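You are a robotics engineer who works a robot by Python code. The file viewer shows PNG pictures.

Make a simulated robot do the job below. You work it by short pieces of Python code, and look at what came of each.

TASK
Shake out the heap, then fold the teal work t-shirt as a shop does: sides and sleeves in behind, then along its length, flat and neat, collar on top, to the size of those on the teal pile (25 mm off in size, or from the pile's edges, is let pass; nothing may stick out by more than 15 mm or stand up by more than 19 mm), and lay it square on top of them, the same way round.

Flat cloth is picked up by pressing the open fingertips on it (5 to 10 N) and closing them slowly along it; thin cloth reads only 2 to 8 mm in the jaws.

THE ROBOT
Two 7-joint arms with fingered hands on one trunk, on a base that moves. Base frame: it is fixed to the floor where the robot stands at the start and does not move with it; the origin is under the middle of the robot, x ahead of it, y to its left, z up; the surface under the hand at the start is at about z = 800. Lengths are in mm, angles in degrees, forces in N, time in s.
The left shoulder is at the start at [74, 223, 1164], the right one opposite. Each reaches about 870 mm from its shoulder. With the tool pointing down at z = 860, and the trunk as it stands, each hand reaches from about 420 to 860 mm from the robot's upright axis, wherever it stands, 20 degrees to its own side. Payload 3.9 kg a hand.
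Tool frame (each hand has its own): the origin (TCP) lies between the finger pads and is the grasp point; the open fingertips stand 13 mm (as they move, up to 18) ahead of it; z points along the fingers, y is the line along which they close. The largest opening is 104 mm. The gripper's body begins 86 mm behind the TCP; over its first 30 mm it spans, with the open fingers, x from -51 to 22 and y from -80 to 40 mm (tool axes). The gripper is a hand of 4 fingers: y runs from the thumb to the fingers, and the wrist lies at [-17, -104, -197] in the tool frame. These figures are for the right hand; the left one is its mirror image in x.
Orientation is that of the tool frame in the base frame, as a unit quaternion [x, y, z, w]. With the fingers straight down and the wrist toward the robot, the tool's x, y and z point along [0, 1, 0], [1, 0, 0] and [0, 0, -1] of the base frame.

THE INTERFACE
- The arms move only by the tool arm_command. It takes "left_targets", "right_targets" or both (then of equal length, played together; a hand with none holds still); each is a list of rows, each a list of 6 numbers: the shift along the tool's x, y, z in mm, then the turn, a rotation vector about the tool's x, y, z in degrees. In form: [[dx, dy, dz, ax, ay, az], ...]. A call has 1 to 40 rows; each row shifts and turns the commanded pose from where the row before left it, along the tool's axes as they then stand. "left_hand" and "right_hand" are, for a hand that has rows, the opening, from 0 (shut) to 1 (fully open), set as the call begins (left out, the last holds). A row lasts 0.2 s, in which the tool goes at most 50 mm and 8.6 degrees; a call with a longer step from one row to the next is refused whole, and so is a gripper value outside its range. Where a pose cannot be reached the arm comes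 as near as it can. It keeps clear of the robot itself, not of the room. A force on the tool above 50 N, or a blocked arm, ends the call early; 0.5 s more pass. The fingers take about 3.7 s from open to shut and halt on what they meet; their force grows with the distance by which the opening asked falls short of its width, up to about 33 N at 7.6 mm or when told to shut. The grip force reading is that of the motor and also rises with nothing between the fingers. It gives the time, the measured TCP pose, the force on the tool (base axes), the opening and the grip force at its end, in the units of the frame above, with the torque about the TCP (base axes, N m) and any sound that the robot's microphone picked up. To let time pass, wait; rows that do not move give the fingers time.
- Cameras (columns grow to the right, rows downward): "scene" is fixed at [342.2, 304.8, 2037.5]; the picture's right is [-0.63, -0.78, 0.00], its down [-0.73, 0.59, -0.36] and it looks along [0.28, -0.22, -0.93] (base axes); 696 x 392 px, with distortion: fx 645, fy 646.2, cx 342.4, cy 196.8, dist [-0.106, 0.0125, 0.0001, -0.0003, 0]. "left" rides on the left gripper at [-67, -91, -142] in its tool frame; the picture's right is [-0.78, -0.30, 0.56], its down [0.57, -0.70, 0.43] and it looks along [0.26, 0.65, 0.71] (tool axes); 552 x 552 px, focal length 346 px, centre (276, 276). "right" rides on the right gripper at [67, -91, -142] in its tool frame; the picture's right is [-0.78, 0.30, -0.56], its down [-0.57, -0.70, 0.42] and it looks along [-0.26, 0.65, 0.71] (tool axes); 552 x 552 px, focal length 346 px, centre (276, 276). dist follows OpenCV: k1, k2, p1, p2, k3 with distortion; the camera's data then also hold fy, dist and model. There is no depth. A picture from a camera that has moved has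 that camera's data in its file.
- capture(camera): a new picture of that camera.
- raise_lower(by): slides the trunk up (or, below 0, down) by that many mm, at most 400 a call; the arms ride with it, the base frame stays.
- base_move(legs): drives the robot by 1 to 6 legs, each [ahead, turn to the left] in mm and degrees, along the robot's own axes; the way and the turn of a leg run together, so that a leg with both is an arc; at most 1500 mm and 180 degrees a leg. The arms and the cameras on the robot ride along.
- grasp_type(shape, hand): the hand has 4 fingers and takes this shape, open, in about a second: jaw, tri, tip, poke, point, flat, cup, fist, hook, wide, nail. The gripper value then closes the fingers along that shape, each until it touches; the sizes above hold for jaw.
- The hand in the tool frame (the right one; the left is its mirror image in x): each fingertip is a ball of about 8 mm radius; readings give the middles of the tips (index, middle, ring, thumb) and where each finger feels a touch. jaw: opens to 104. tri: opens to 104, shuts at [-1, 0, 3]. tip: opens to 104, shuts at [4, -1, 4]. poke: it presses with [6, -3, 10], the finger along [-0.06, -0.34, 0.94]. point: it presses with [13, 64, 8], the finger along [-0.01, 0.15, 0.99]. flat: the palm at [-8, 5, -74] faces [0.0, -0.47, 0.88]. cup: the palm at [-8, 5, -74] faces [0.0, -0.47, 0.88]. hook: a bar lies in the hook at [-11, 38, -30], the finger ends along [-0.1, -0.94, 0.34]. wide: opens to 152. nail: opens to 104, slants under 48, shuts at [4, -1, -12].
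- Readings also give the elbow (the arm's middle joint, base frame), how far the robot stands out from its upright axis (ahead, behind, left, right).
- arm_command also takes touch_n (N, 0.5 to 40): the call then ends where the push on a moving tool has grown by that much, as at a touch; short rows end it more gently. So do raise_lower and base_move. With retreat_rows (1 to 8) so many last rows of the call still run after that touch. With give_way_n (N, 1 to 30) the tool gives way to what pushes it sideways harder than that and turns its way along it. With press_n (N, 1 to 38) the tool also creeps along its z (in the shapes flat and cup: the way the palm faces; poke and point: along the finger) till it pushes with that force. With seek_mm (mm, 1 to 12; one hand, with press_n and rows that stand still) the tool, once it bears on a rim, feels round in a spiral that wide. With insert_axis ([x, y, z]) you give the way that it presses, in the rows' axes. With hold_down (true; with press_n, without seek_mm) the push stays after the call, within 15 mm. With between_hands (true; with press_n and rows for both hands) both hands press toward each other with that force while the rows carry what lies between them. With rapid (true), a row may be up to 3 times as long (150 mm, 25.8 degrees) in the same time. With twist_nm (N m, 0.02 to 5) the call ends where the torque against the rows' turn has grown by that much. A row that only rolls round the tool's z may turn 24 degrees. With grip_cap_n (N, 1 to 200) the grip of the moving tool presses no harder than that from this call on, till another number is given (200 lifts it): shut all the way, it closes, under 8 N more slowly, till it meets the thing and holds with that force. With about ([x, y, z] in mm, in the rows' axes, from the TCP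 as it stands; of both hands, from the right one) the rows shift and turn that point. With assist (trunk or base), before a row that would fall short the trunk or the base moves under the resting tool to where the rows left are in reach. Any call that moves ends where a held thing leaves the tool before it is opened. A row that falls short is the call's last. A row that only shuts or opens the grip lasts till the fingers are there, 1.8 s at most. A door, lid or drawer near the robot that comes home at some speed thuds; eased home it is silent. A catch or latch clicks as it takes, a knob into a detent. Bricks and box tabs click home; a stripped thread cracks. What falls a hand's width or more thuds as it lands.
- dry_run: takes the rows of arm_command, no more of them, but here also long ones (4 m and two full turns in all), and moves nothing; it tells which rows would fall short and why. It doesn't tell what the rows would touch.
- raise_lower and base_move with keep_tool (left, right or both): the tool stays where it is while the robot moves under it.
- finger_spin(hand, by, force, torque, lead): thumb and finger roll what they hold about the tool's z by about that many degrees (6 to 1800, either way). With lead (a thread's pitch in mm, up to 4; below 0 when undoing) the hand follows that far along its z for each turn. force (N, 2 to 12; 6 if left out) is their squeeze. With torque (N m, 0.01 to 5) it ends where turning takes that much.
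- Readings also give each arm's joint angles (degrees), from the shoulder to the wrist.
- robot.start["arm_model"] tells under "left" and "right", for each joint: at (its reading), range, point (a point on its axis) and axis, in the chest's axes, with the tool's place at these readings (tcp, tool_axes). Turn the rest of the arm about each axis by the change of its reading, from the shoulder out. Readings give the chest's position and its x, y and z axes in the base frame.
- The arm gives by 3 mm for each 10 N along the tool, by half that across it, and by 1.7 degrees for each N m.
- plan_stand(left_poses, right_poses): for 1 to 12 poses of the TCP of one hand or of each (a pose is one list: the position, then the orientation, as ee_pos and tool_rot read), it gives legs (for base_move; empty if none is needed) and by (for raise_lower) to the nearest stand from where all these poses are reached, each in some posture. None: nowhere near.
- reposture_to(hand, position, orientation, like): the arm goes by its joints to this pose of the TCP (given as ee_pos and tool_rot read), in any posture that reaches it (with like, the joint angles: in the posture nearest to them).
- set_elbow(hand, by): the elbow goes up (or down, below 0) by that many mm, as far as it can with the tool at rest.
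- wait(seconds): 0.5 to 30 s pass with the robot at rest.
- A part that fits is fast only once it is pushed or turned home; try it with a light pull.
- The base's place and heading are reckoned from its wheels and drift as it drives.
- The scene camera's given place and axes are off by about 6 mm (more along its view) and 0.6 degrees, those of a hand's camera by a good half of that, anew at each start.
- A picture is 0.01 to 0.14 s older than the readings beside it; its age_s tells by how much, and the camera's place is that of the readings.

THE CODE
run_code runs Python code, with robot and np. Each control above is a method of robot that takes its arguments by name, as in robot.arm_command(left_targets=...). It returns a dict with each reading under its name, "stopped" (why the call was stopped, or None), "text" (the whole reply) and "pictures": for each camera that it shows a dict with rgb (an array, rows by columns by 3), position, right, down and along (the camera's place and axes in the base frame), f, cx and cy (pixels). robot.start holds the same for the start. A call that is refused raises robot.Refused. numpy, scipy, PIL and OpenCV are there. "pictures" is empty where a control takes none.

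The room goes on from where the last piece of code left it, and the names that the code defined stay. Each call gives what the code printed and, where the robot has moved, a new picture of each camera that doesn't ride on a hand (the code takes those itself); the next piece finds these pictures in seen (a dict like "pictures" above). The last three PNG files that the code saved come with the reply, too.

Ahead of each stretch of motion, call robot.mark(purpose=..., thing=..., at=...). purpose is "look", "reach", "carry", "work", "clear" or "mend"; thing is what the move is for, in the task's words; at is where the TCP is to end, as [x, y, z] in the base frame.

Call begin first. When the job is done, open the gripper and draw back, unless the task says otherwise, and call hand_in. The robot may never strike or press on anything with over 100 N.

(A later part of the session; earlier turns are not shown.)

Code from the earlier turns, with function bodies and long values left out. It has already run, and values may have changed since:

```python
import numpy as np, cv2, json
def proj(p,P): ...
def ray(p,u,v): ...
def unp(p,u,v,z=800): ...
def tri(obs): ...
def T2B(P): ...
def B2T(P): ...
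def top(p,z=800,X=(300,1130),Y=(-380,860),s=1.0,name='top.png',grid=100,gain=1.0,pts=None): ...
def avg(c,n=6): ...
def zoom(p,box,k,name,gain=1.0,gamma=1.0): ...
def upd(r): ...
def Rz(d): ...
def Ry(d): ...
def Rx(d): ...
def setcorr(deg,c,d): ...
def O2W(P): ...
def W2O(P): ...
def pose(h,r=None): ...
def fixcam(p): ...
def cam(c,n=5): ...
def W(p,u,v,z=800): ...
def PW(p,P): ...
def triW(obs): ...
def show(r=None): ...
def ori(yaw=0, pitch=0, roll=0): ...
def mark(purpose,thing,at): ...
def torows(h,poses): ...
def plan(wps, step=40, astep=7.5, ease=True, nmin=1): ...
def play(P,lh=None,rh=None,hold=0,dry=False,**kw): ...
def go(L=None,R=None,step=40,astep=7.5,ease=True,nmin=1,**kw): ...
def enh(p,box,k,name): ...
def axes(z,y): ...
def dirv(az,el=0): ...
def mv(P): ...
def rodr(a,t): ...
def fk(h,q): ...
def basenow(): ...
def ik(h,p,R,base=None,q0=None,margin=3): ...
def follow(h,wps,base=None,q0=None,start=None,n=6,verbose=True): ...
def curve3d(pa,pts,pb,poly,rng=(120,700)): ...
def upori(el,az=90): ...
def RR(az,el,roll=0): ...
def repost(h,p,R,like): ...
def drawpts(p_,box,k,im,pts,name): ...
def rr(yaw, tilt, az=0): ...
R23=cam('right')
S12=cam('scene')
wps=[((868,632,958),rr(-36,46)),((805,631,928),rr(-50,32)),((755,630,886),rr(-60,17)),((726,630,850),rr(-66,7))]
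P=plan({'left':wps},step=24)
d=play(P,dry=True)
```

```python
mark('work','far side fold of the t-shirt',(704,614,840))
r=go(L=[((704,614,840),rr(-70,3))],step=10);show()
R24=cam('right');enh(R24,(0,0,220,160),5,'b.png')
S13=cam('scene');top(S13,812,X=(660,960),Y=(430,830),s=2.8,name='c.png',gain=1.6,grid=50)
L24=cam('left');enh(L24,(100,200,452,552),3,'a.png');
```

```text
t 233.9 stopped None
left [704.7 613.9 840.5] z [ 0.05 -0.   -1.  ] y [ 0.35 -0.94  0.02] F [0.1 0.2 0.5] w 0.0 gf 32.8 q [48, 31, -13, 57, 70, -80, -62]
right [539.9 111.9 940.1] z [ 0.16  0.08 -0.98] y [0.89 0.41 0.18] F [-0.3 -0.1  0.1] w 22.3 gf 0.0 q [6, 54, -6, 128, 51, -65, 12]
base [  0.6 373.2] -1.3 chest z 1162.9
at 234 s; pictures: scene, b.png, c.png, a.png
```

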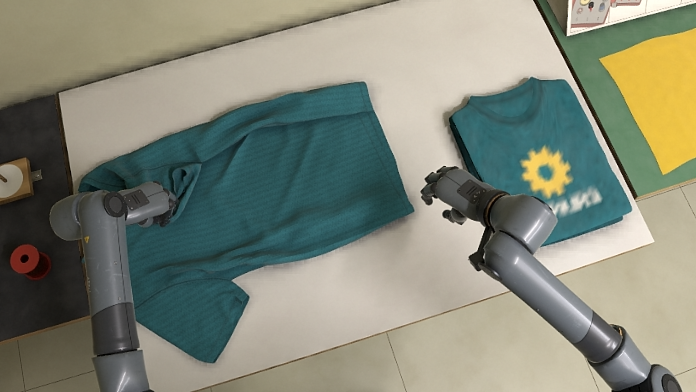

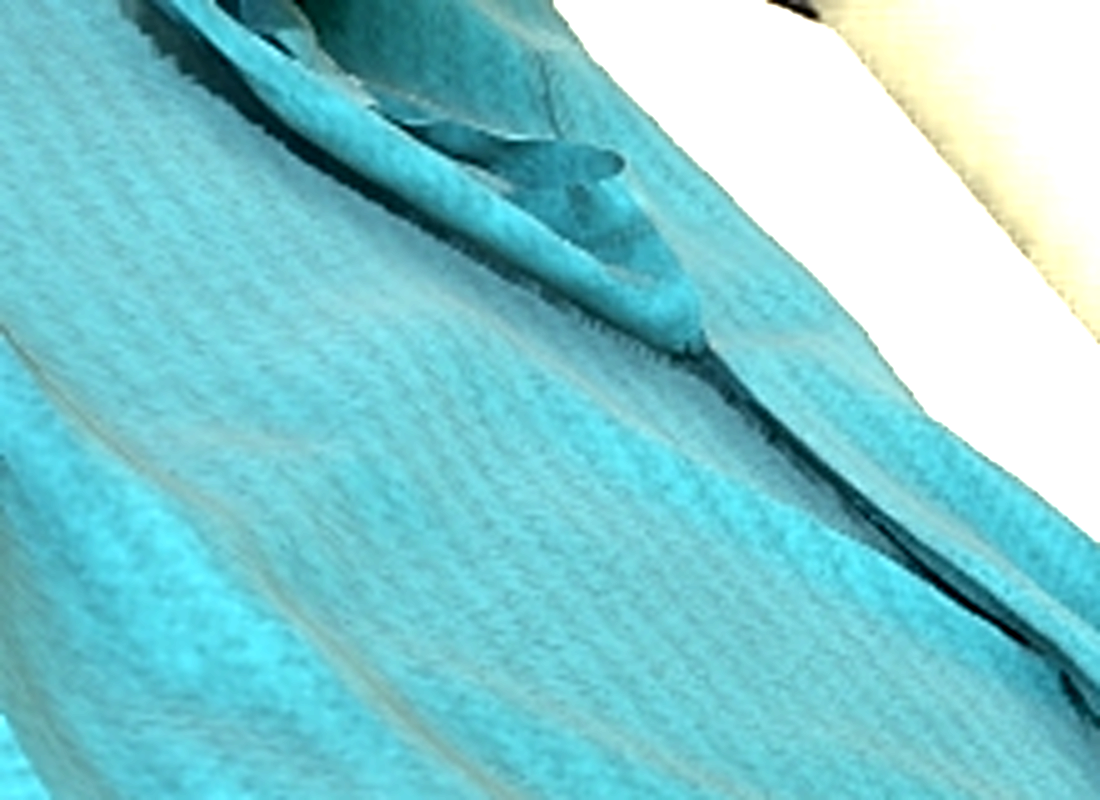

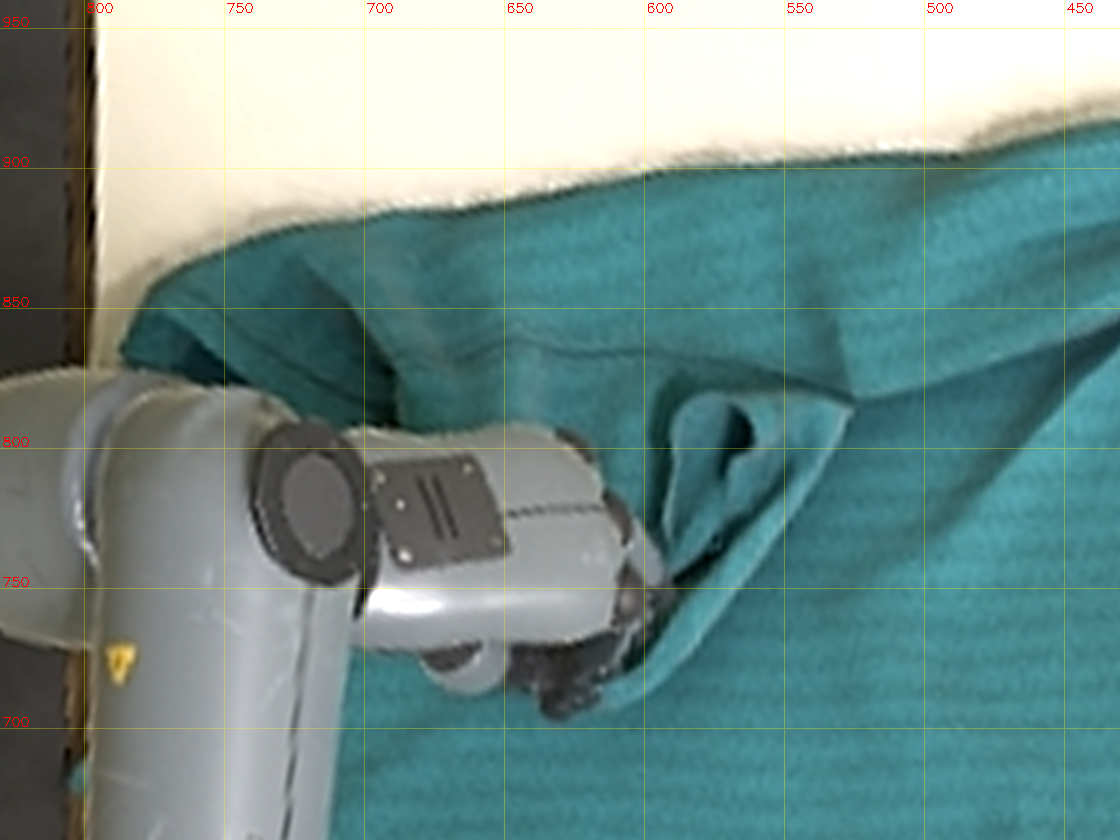

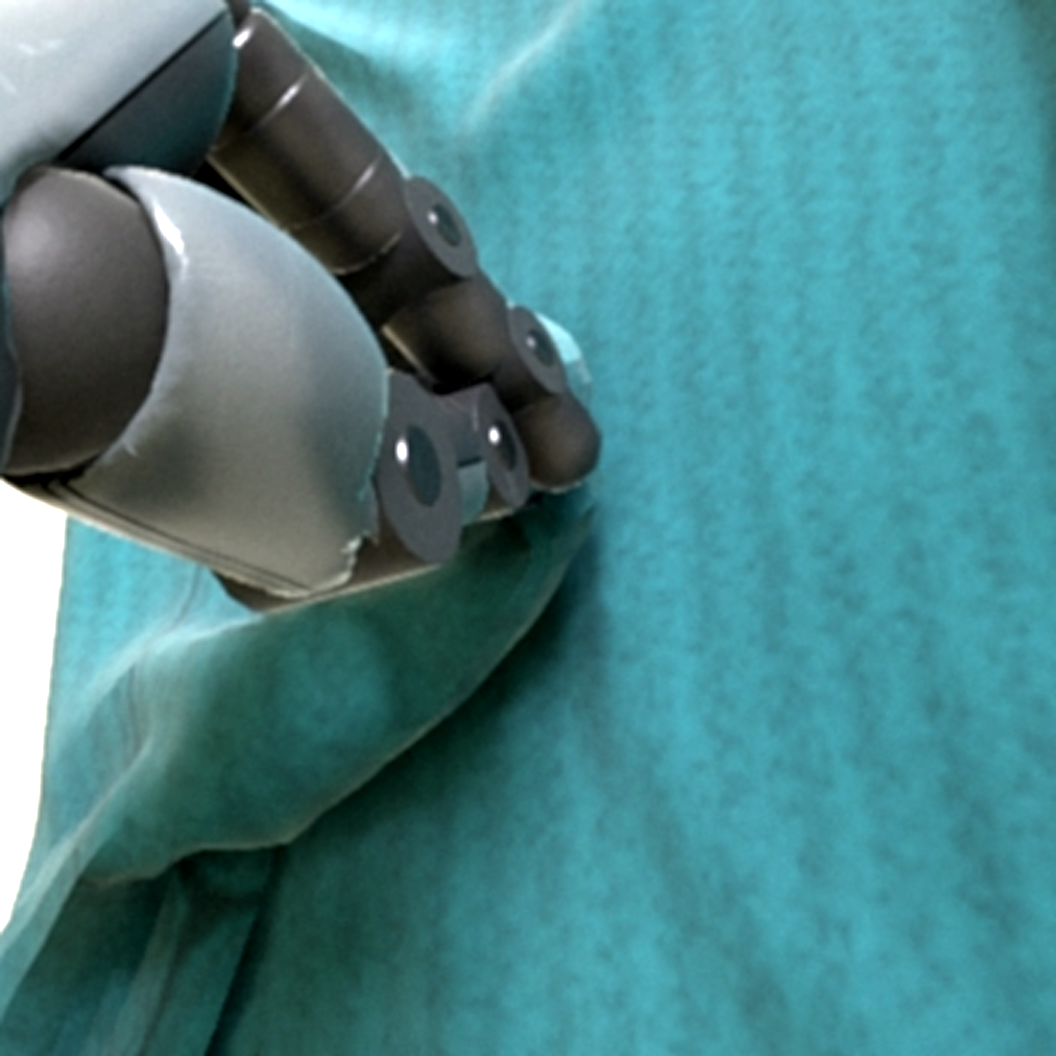

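```python
Rr=rr(-66,48,15)
wps=[((700,604,826),Rr)]
follow('left',wps+[((668,596,850),Rr),((670,610,905),rr(-66,20,15))])
P=plan({'left':wps},step=10)
d=play(P,dry=True)
if 'every row' in d['text']:
    mark('work','far sleeve of the t-shirt',wps[-1][0])
    r=play(P);show()
    mark('clear','far sleeve of the t-shirt',(690,640,925))
    r=upd(robot.arm_command(left_targets=[[0]*6]*1,left_hand=0.28))
    r=go(L=[((682,600,842),Rr),((672,615,885),rr(-66,30,15)),((690,640,925),rr(-66,12,10))],step=25);show()
    R25=cam('right');enh(R25,(0,0,220,160),5,'b.png')
    S14=cam('scene');top(S14,812,X=(630,960),Y=(430,830),s=2.8,name='c.png',gain=1.6,grid=50)
    L25=cam('left');enh(L25,(0,100,452,552),2.4,'a.png');
```

```text
left [700. 604. 826.] err 0/0 [ 15  29 -14  95  41 -40 -65] elb [186. 719. 923.] wr [532. 668. 958.]
left [668. 596. 850.] err 0/0 [ 10  29 -13 105  37 -44 -61] elb [161. 724. 916.] wr [500. 661. 982.]
left [670. 610. 905.] err 0/0 [ 29  35  -8  95  58 -75 -50] elb [248. 739. 974.] wr [ 578.  695. 1090.]
every row is in reach
left fingertips at the last pose, as now bent (base frame): [[885.0, 328.0, 821.0], [902.0, 311.0, 831.0], [910.0, 324.0, 847.0], [894.0, 325.0, 829.0]]
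t 236.1 stopped None
left [699.6 604.6 826.4] z [ 0.72  0.19 -0.67] y [ 0.36 -0.93  0.12] F [ 0.4 -0.1  0.6] w 0.0 gf 32.4 q [15, 29, -14, 96, 41, -40, -66]
right [539.9 112.  940.2] z [ 0.16  0.08 -0.98] y [0.89 0.41 0.18] F [ 0.  -0.3  0.3] w 22.3 gf 0.0 q [6, 54, -6, 128, 51, -65, 12]
base [  0.6 373.2] -1.3 chest z 1162.9
t 239.4 stopped None
left [689.9 640.1 924.7] z [ 0.21  0.04 -0.98] y [ 0.4  -0.92  0.05] F [-0.1 -0.1  0.7] w 29.2 gf 0.2 q [38, 38, -7, 82, 66, -82, -52]
right [539.7 112.2 940.1] z [ 0.16  0.08 -0.98] y [0.89 0.41 0.18] F [-0.1 -0.3  0.4] w 22.3 gf 0.1 q [6, 54, -6, 128, 51, -65, 12]
base [  0.6 373.2] -1.3 chest z 1162.7
at 239 s; pictures: scene, b.png, c.png, a.png
```

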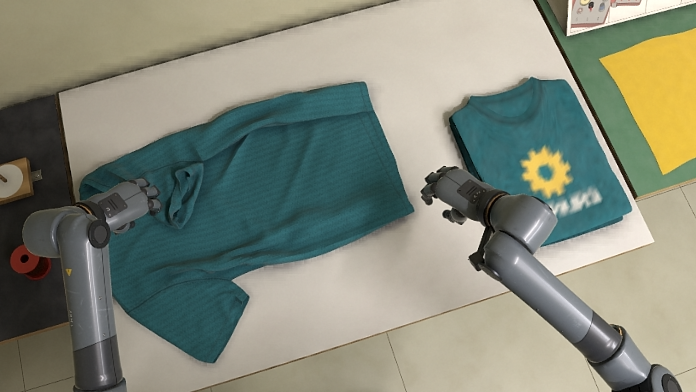

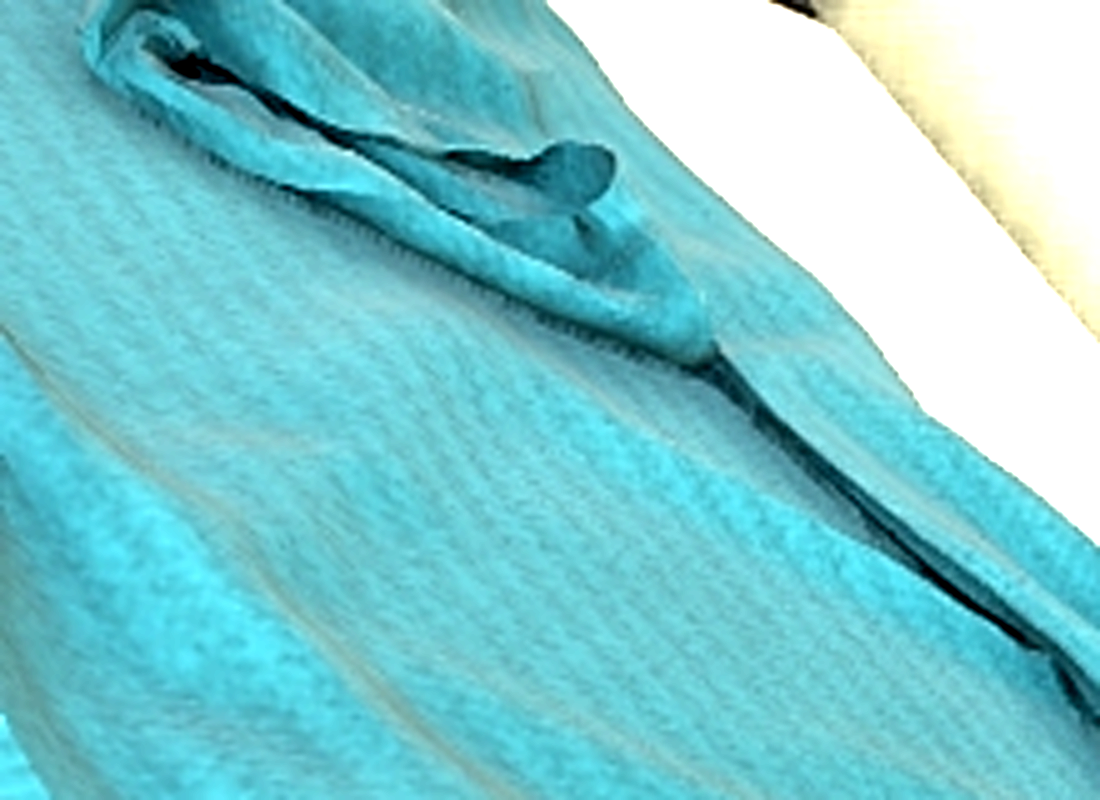

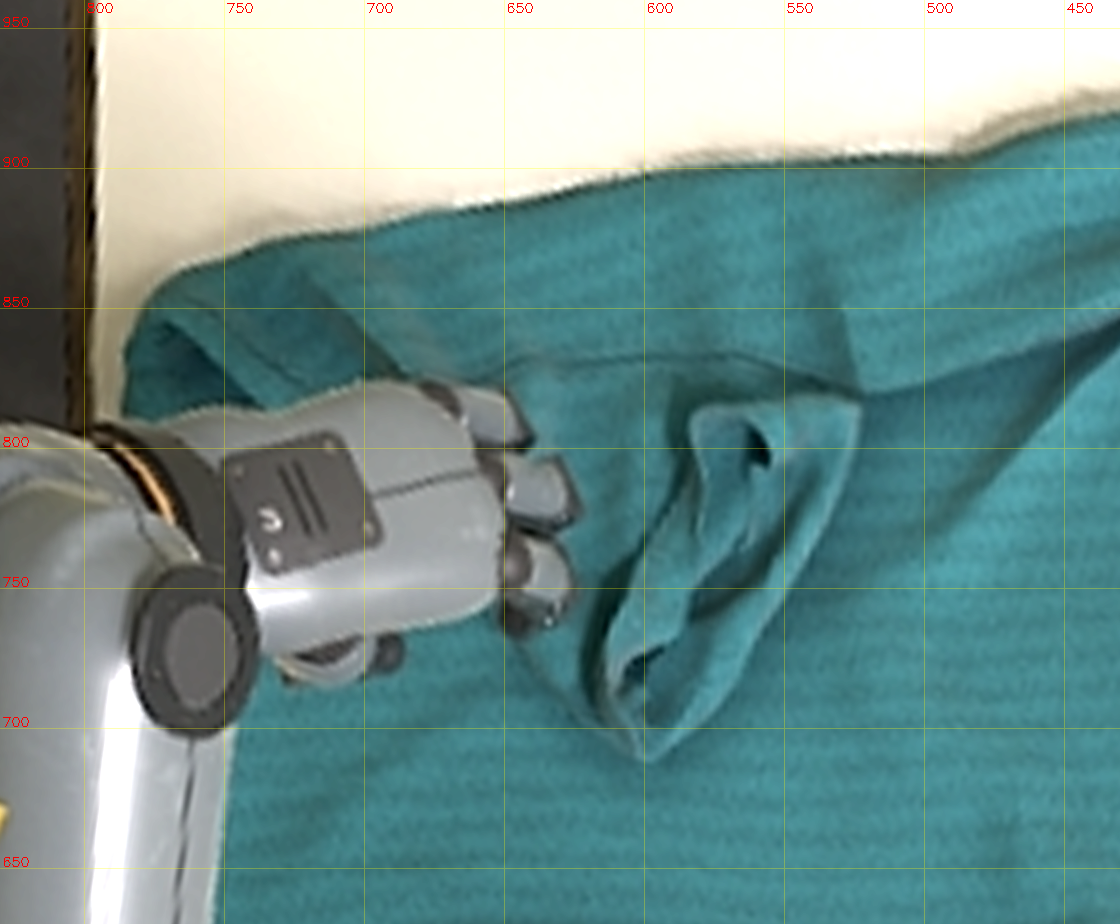

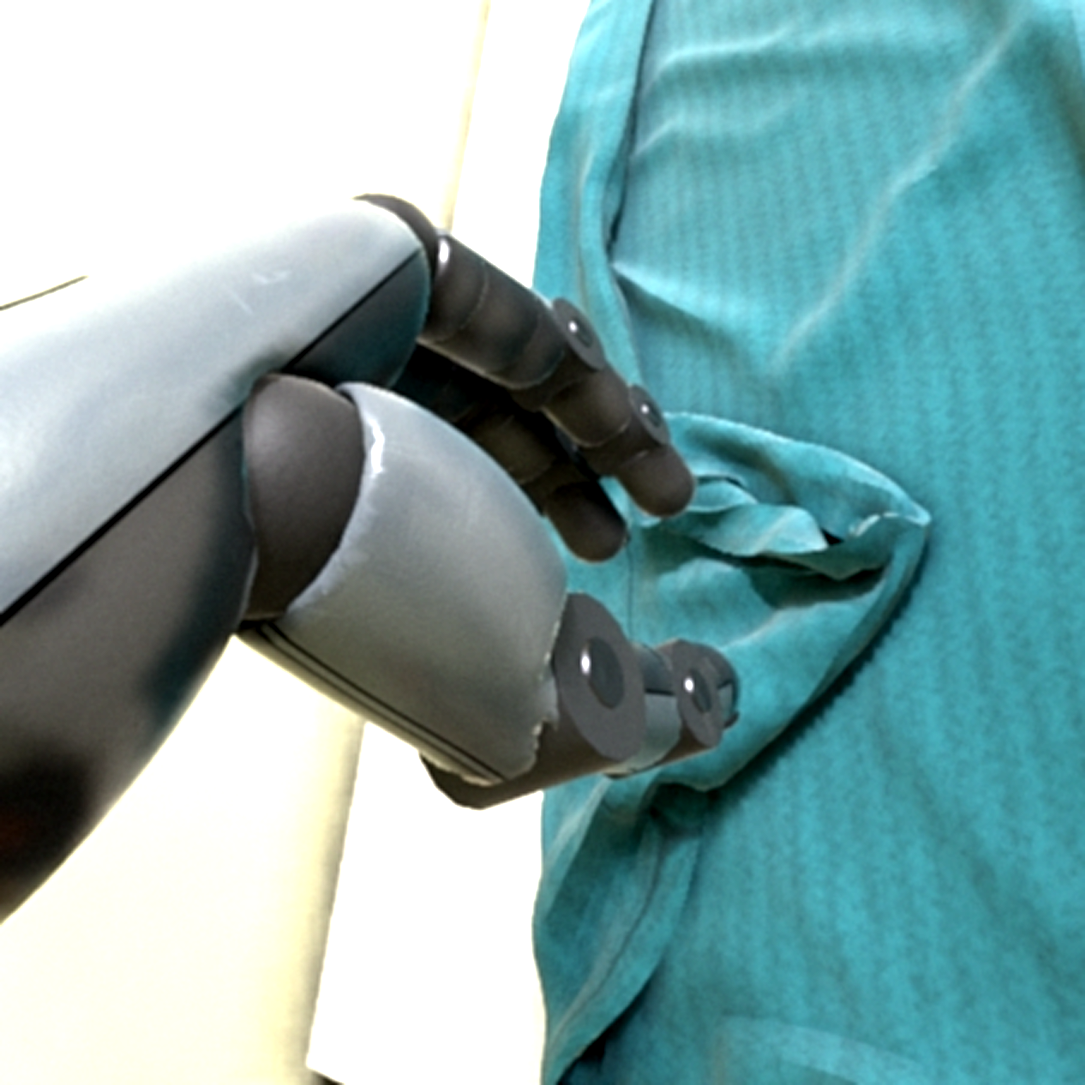

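```python
print('corner loop',triW([(R25,121-.4,31-.4),(S14,*np.ravel(PW(S14,np.array([813,580,812.]))))]))
print('tip',triW([(L25,930/2.4-.3,100+518/2.4-.3),(R25,97/5-.4,68/5-.4)]))
print('armpit',triW([(R25,712/5-.4,352/5-.4),(S14,*np.ravel(PW(S14,np.array([817,523,812.]))))]))
b=basenow();b2=(b[0]+120,b[1]-2.7,b[2],b[3])
p,R=pose('left')
wps=[((790,600,925),ori(0,5)),((765,560,905),ori(58,0)),((778,568,830),ori(58,0)),((725,475,828),ori(58,0))]
follow('left',wps,b2,start=(p+[120,-2.7,0],R));
```

```text
corner loop (array([805. , 576.3, 831.8]), [array([-1.5, -0.4]), array([ 0.3, -0.9])])
tip (array([687.1, 593.5, 808.6]), [array([-0.3, -0. ]), array([-0.2,  0.1])])
armpit (array([815.7, 523.2, 813.4]), [array([0.4, 0.1]), array([-0.1,  0.3])])
left [790. 600. 925.] err 0/0 [ 28  25 -12 100  16 -82  24] elb [370. 690. 947.] wr [ 669.  617. 1112.]
left [765. 560. 905.] err 0/0 [  38    8  -19   83  -17 -109   75] elb [405. 595. 953.] wr [ 695.  480. 1102.]
left [778. 568. 830.] err 0/0 [ 34   8 -20  75 -17 -99  80] elb [391. 598. 941.] wr [ 708.  488. 1027.]
left [725. 475. 828.] err 0/0 [  31    0  -28   80  -23 -106   86] elb [367. 558. 926.] wr [ 655.  395. 1025.]
at 239 s; pictures: none, as the robot has not moved
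```

```python
mark('reach','curled cuff of the far sleeve',(772,566,895))
r=upd(robot.base_move(legs=[[120,0]]));show()
P=plan({'left':[((790,605,922),ori(0,5)),((772,566,895),ori(58,0))]},step=30,astep=8.2)
d=play(P,dry=True)
if 'every row' in d['text']:
    r=play(P,lh=0.75);show()
    L26=cam('left');enh(L26,(0,0,552,552),2,'a.png')
    R26=cam('right');enh(R26,(0,0,276,200),4,'b.png')
    S15=cam('scene');top(S15,812,X=(630,960),Y=(430,830),s=2.8,name='c.png',gain=1.6,grid=50)
    print(r['left_fingertips'])
```

```text
t 240.4 stopped None
left [816.3 634.3 921.4] z [ 0.2   0.04 -0.98] y [ 0.4  -0.92  0.04] F [0.7 0.3 0. ] w 29.2 gf 0.0 q [38, 38, -7, 82, 66, -82, -52]
right [665.2 107.5 937.5] z [ 0.16  0.07 -0.98] y [0.89 0.41 0.17] F [ 0.5 -0.4  0.3] w 22.3 gf 0.1 q [6, 54, -6, 128, 51, -65, 12]
base [121.5 368.6] -1.5 chest z 1163.0
every row is in reach
left fingertips at the last pose, as now bent (base frame): [[963.0, 268.0, 894.0], [952.0, 284.0, 894.0], [940.0, 300.0, 897.0], [921.0, 247.0, 895.0]]
t 244.3 stopped None
left [769.3 566.1 897.9] z [ 0.01 -0.   -1.  ] y [0.53 0.85 0.  ] F [-0.2 -0.2  0.6] w 79.4 gf 0.1 q [36, 8, -17, 84, -18, -108, 74]
right [661.6 107.4 940. ] z [ 0.16  0.08 -0.98] y [0.89 0.41 0.18] F [ 0.2 -0.3  0.5] w 22.3 gf 0.2 q [6, 54, -6, 128, 51, -65, 12]
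base [122.1 368.6] -1.5 chest z 1162.9
[[-11.3, 46.0, 4.5], [10.8, 45.9, 3.6], [34.9, 45.4, 0.8], [-0.1, -47.5, 2.8]]
at 244 s; pictures: scene, a.png, b.png, c.png
```

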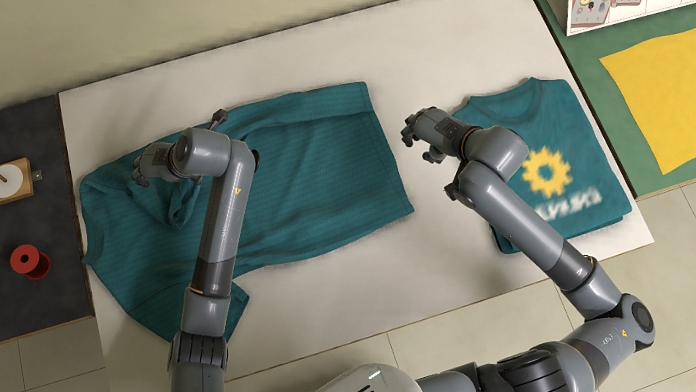

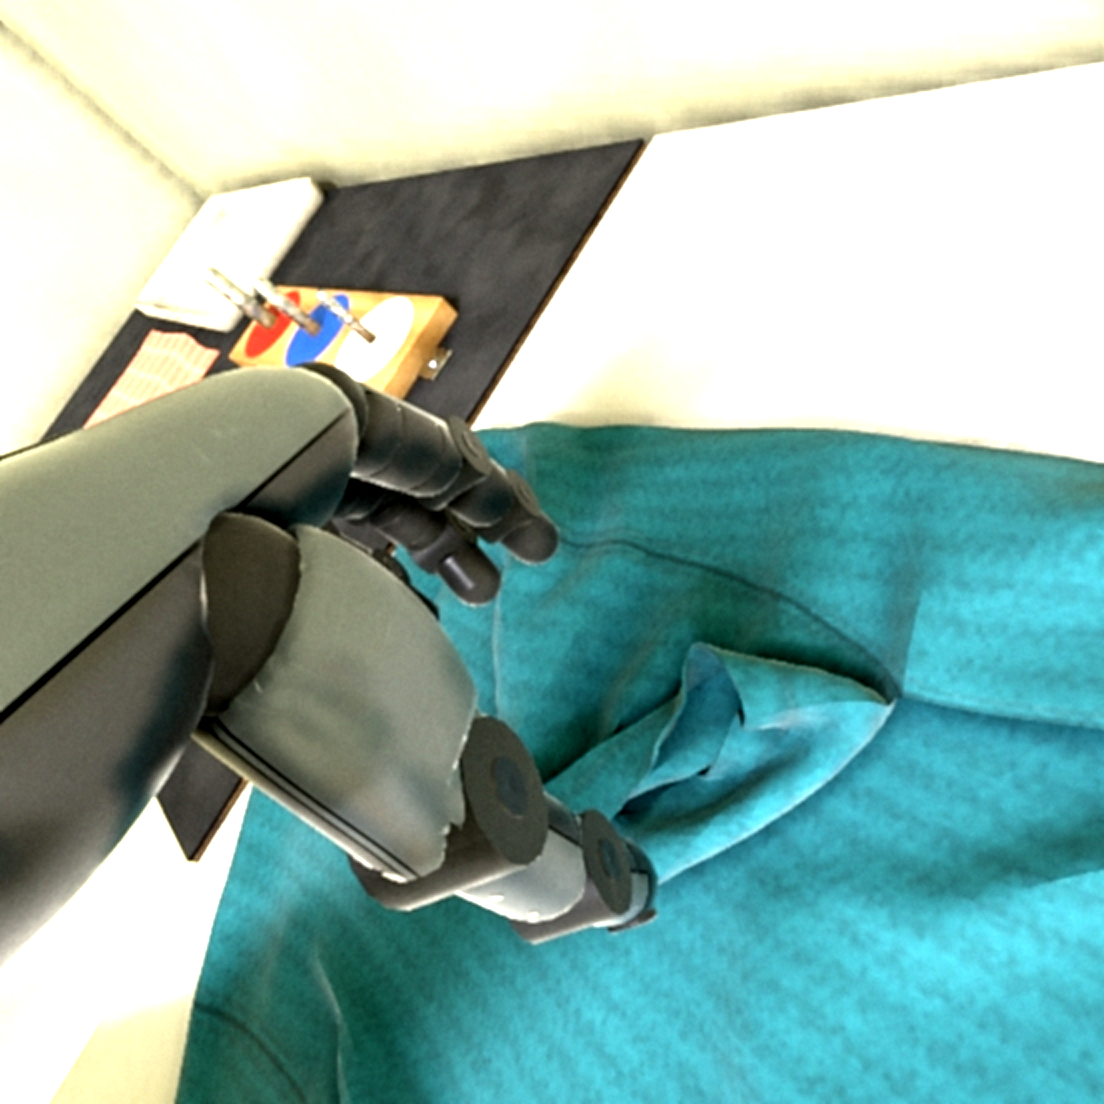

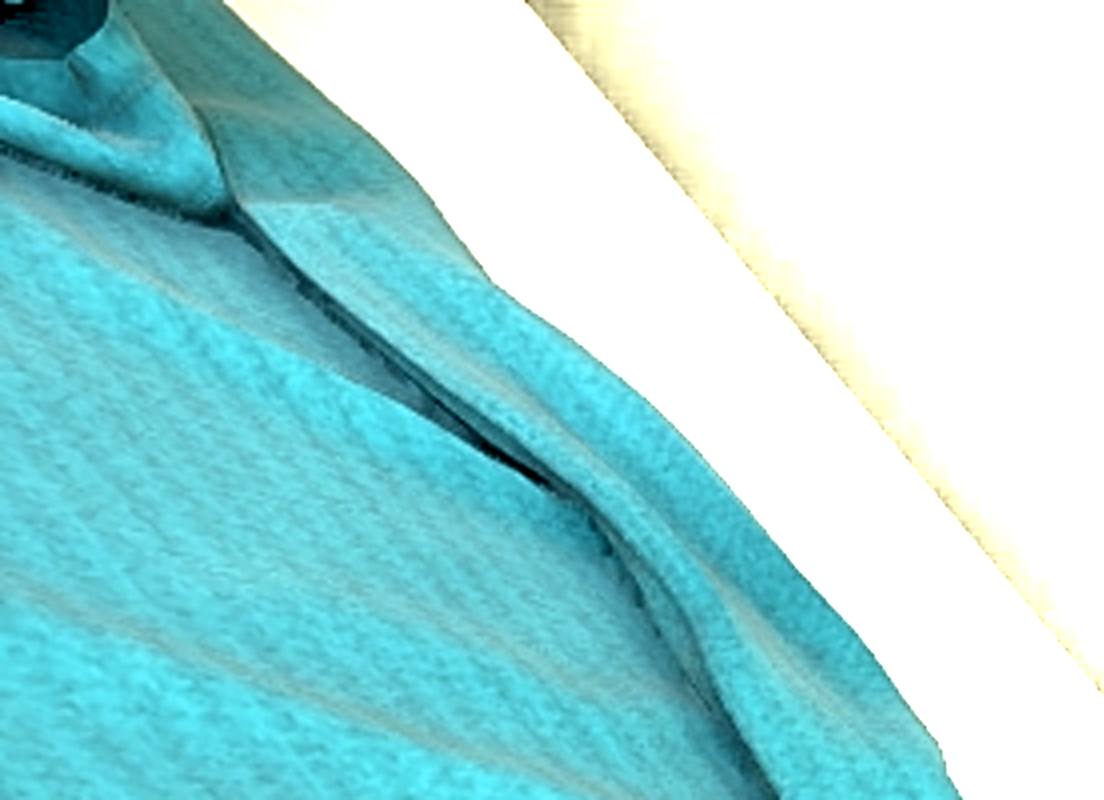

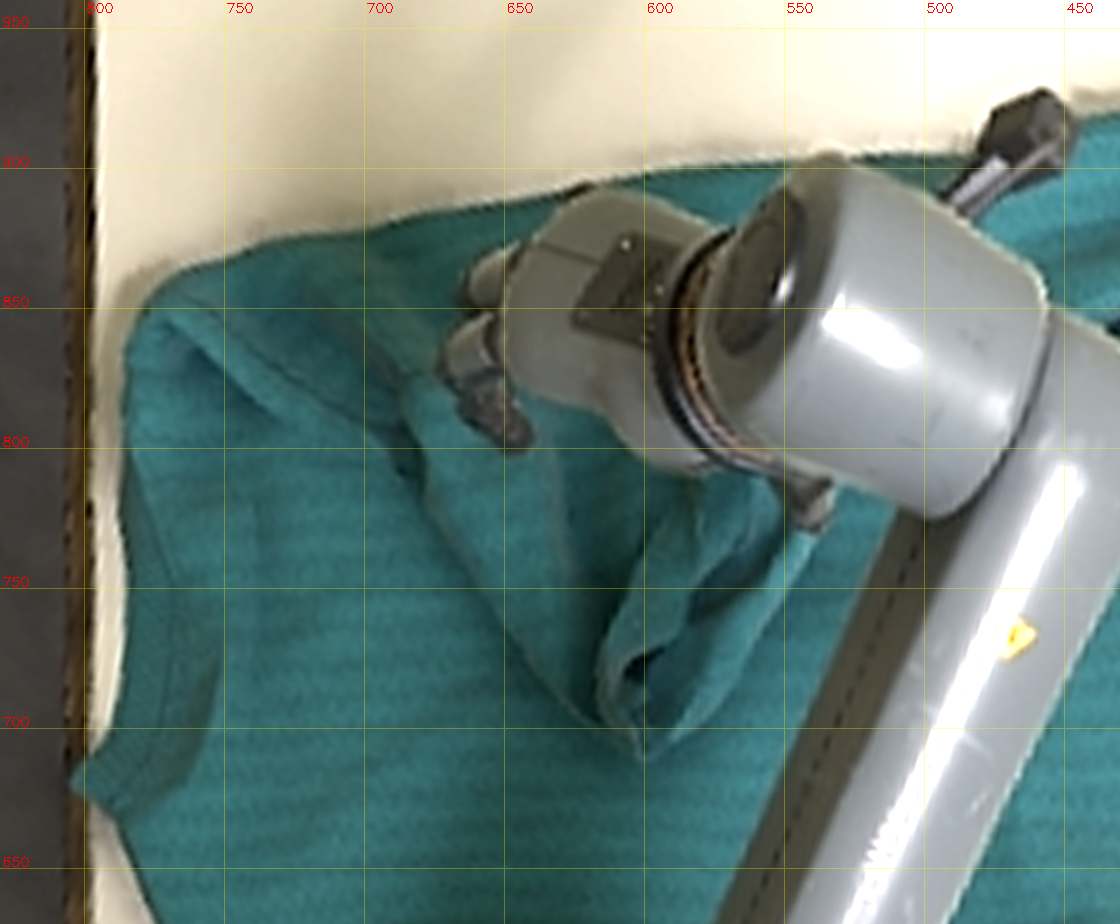

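```python
print('table corner',W(L26,655/2-.25,136/2-.25,800),'edge',W(L26,478/2,428/2,800),W(L26,240/2,830/2,800),'far edge',W(L26,1100/2,61/2,800))
print('armpit',triW([(L26,900/2-.25,697/2-.25),(R26,237/4-.4,208/4-.4)]),triW([(L26,900/2-.25,697/2-.25),(R25,712/5-.4,352/5-.4)]))
print('corner',triW([(L26,697/2-.25,645/2-.25),(R25,612/5-.4,158/5-.4)]))
print('loop bottom',triW([(L26,742/2-.25,712/2-.25),(R25,575/5-.4,213/5-.4)]))
im=top(L26,815,X=(680,920),Y=(470,720),s=4,name='a.png',gain=1.5,grid=20)
```

```text
table corner [1097.23337144  796.96058858  800.        ] edge [870.53204496 792.35311872 800.        ] [608.91240543 783.42674337 800.        ] far edge [1098.25377108  558.93504761  800.        ]
armpit (array([816.9, 516.6, 816. ]), [array([-2.6,  1.2]), array([1.6, 0.8])]) (array([816.1, 519. , 814. ]), [array([-6.6,  1.6]), array([2.5, 1.9])])
corner (array([804.5, 572. , 834.7]), [array([ 1.8, -0.3]), array([-0.7, -0.8])])
loop bottom (array([790.1, 556. , 822.9]), [array([-4.2,  0.7]), array([1.7, 1.8])])
at 244 s; pictures: a.png
```

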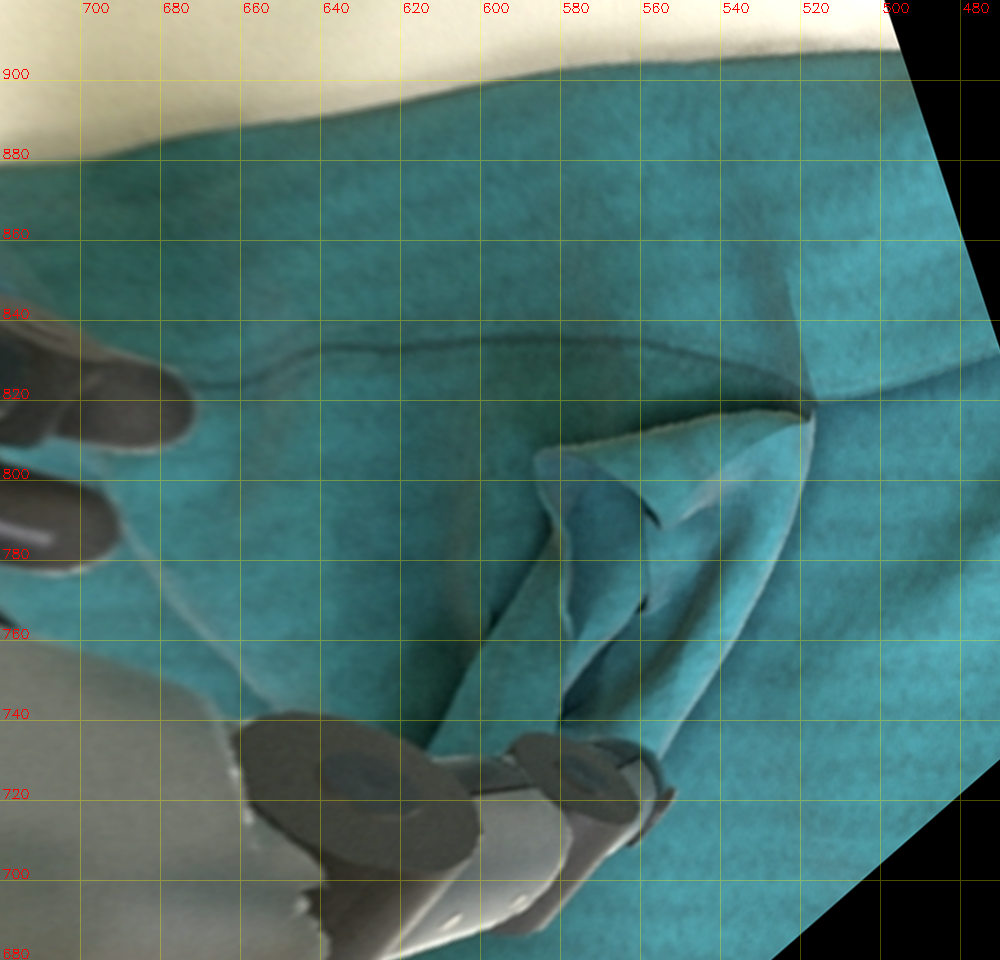

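```python
Rr=ori(58,0)
wps=[((779,569,850),Rr),((778,567,829),Rr),((762,539,828),Rr),((742,503,828),Rr),((724,472,829),Rr),((716,462,862),Rr)]
P=plan({'left':wps},step=13)
d=play(P,dry=True)
if 'every row' in d['text']:
    mark('mend','curled cuff of the far sleeve',wps[-1][0])
    r=play(P);show()
    L27=cam('left');enh(L27,(0,0,552,552),2,'a.png')
    R27=cam('right');enh(R27,(0,0,276,200),4,'b.png')
    S16=cam('scene');top(S16,812,X=(630,960),Y=(430,830),s=2.8,name='c.png',gain=1.6,grid=50)
```

```text
every row is in reach
left fingertips at the last pose, as now bent (base frame): [[897.0, 202.0, 858.0], [884.0, 220.0, 858.0], [870.0, 238.0, 861.0], [815.0, 154.0, 859.0]]
t 248.3 stopped None
left [715.9 462.  861.8] z [-0.  0. -1.] y [0.53 0.85 0.  ] F [-0.4  0.3  0.5] w 79.4 gf 0.0 q [32, 0, -29, 85, -22, -113, 86]
right [661.7 107.5 940. ] z [ 0.16  0.08 -0.98] y [0.89 0.41 0.18] F [-0.  -0.2  0.6] w 22.3 gf 0.0 q [6, 54, -6, 128, 51, -65, 12]
base [122.1 368.6] -1.5 chest z 1162.8
at 248 s; pictures: scene, a.png, b.png, c.png
```

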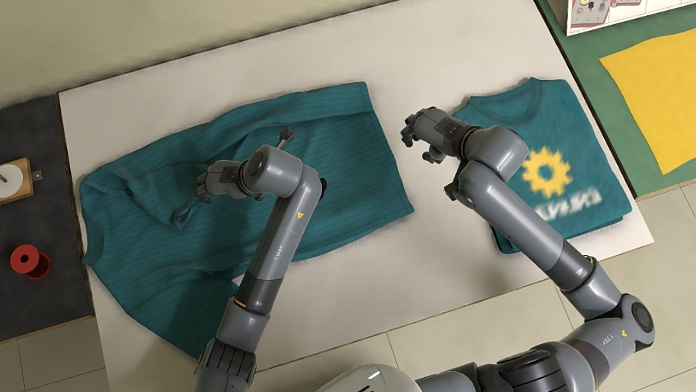

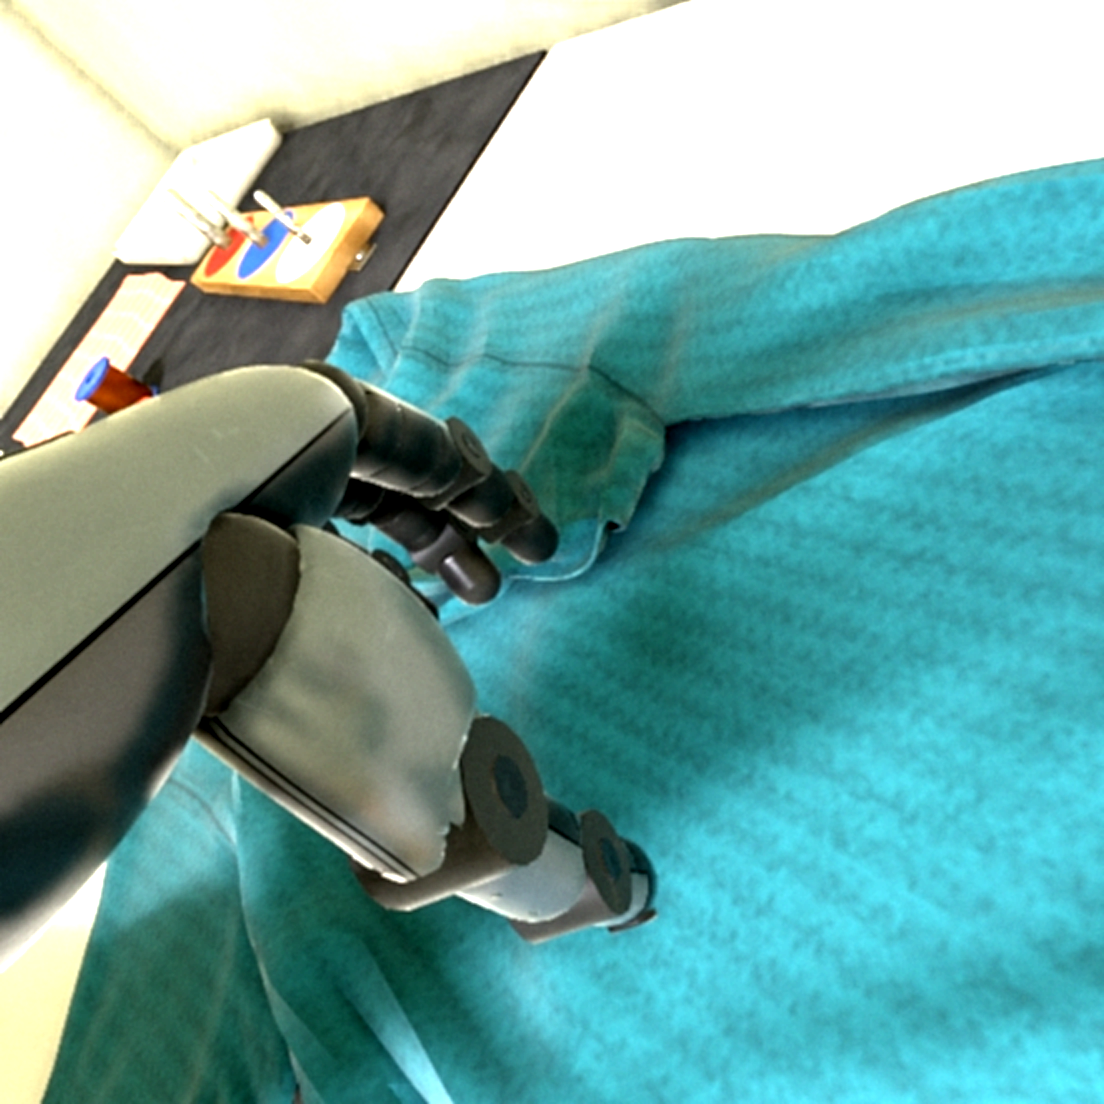

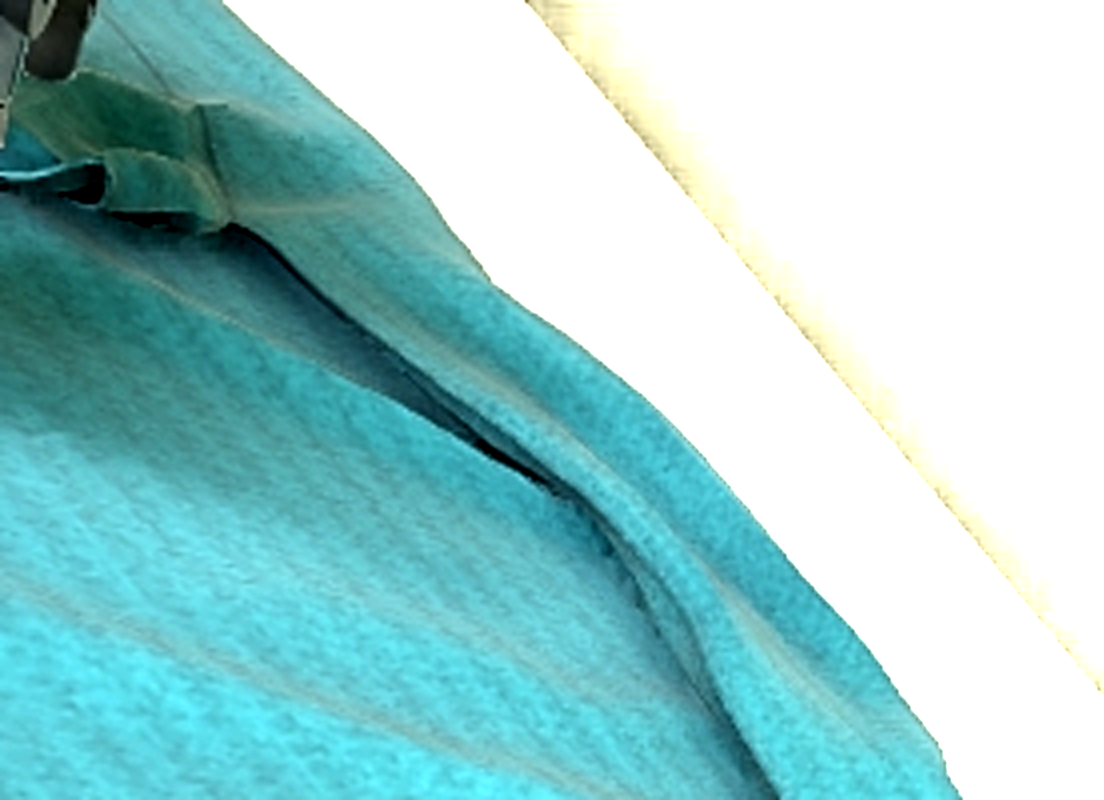

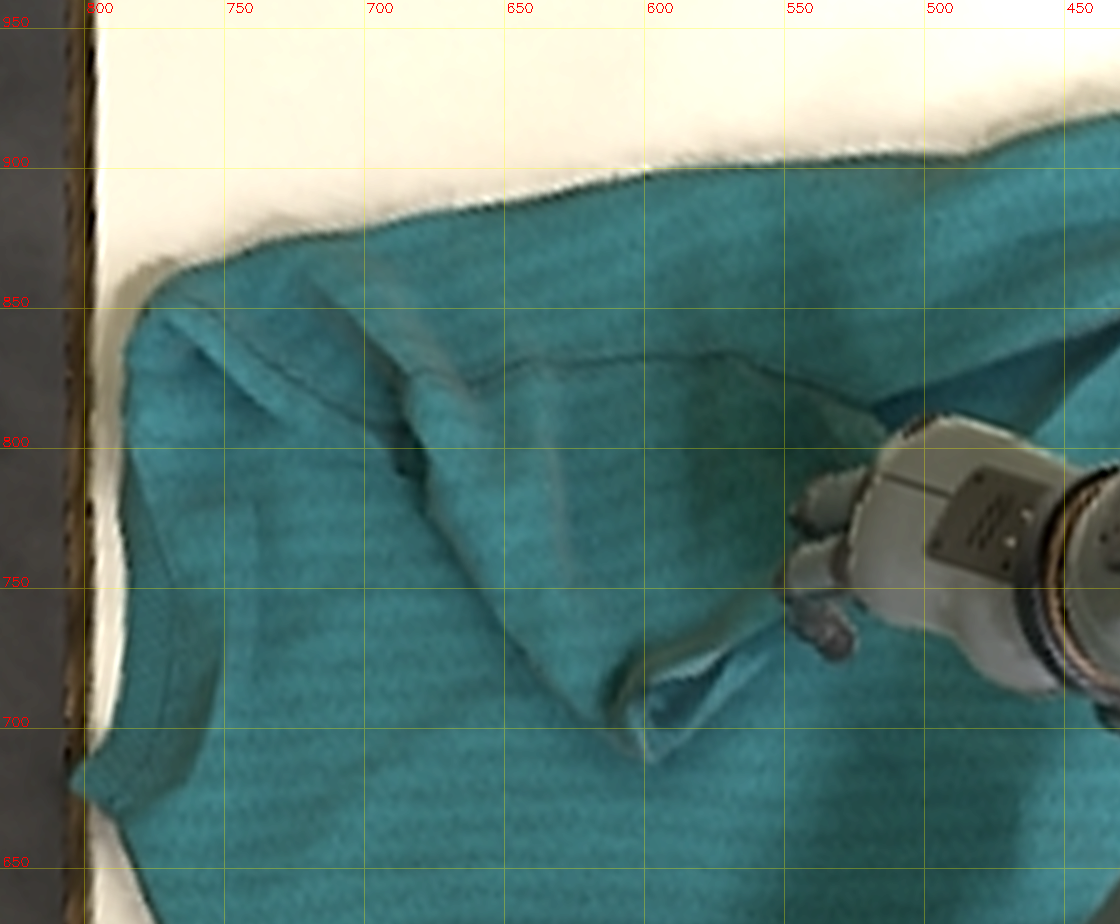

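```python
Rs=rr(-37,12,53)
wps=[((765,590,890),ori(15,3)),((806,706,868),Rs)]
follow('left',wps+[((814,712,820),Rs),((846,758,850),Rs),((846,758,826),Rs)])
P=plan({'left':wps},step=32,astep=8)
d=play(P,dry=True)
if 'every row' in d['text']:
    mark('mend','far shoulder flap of the t-shirt',wps[-1][0])
    r=play(P,lh=0.3);show()
    L28=cam('left');enh(L28,(0,100,452,552),2.4,'a.png')
    top(L28,815,X=(720,920),Y=(620,820),s=5,name='b.png',gain=1.6,grid=20)
    S17=cam('scene');top(S17,812,X=(630,960),Y=(430,830),s=2.8,name='c.png',gain=1.6,grid=50)
```

```text
left [765. 590. 890.] err 0/0 [ 24  23 -17 102   4 -86  42] elb [353. 680. 931.] wr [ 650.  576. 1081.]
left [806. 706. 868.] err 0/0 [ 29  43 -12  86  51 -67 -25] elb [363. 764. 993.] wr [ 708.  749. 1064.]
left [814. 712. 820.] err 0/0 [ 28  40 -14  79  51 -62 -29] elb [365. 753. 985.] wr [ 716.  755. 1016.]
left [846. 758. 850.] err 0/0 [ 38  42 -13  66  57 -63 -38] elb [ 400.  751. 1019.] wr [ 748.  801. 1046.]
left [846. 758. 826.] err 0/0 [ 37  41 -14  63  57 -60 -39] elb [ 400.  746. 1014.] wr [ 748.  801. 1022.]
every row is in reach
left fingertips at the last pose, as now bent (base frame): [[1040.0, 336.0, 862.0], [1058.0, 347.0, 867.0], [1077.0, 359.0, 874.0], [998.0, 421.0, 865.0]]
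t 251.8 stopped None
left [804.4 705.9 868.1] z [ 0.13  0.16 -0.98] y [ 0.8  -0.6   0.01] F [ 0.1 -0.2  0.6] w 30.2 gf 0.2 q [28, 44, -12, 88, 52, -67, -24]
right [661.7 107.6 940. ] z [ 0.16  0.08 -0.98] y [0.89 0.41 0.18] F [-0.1 -0.4  0.7] w 22.3 gf 0.1 q [6, 54, -6, 128, 51, -65, 12]
base [122.1 368.6] -1.5 chest z 1162.2
at 252 s; pictures: scene, a.png, b.png, c.png
```

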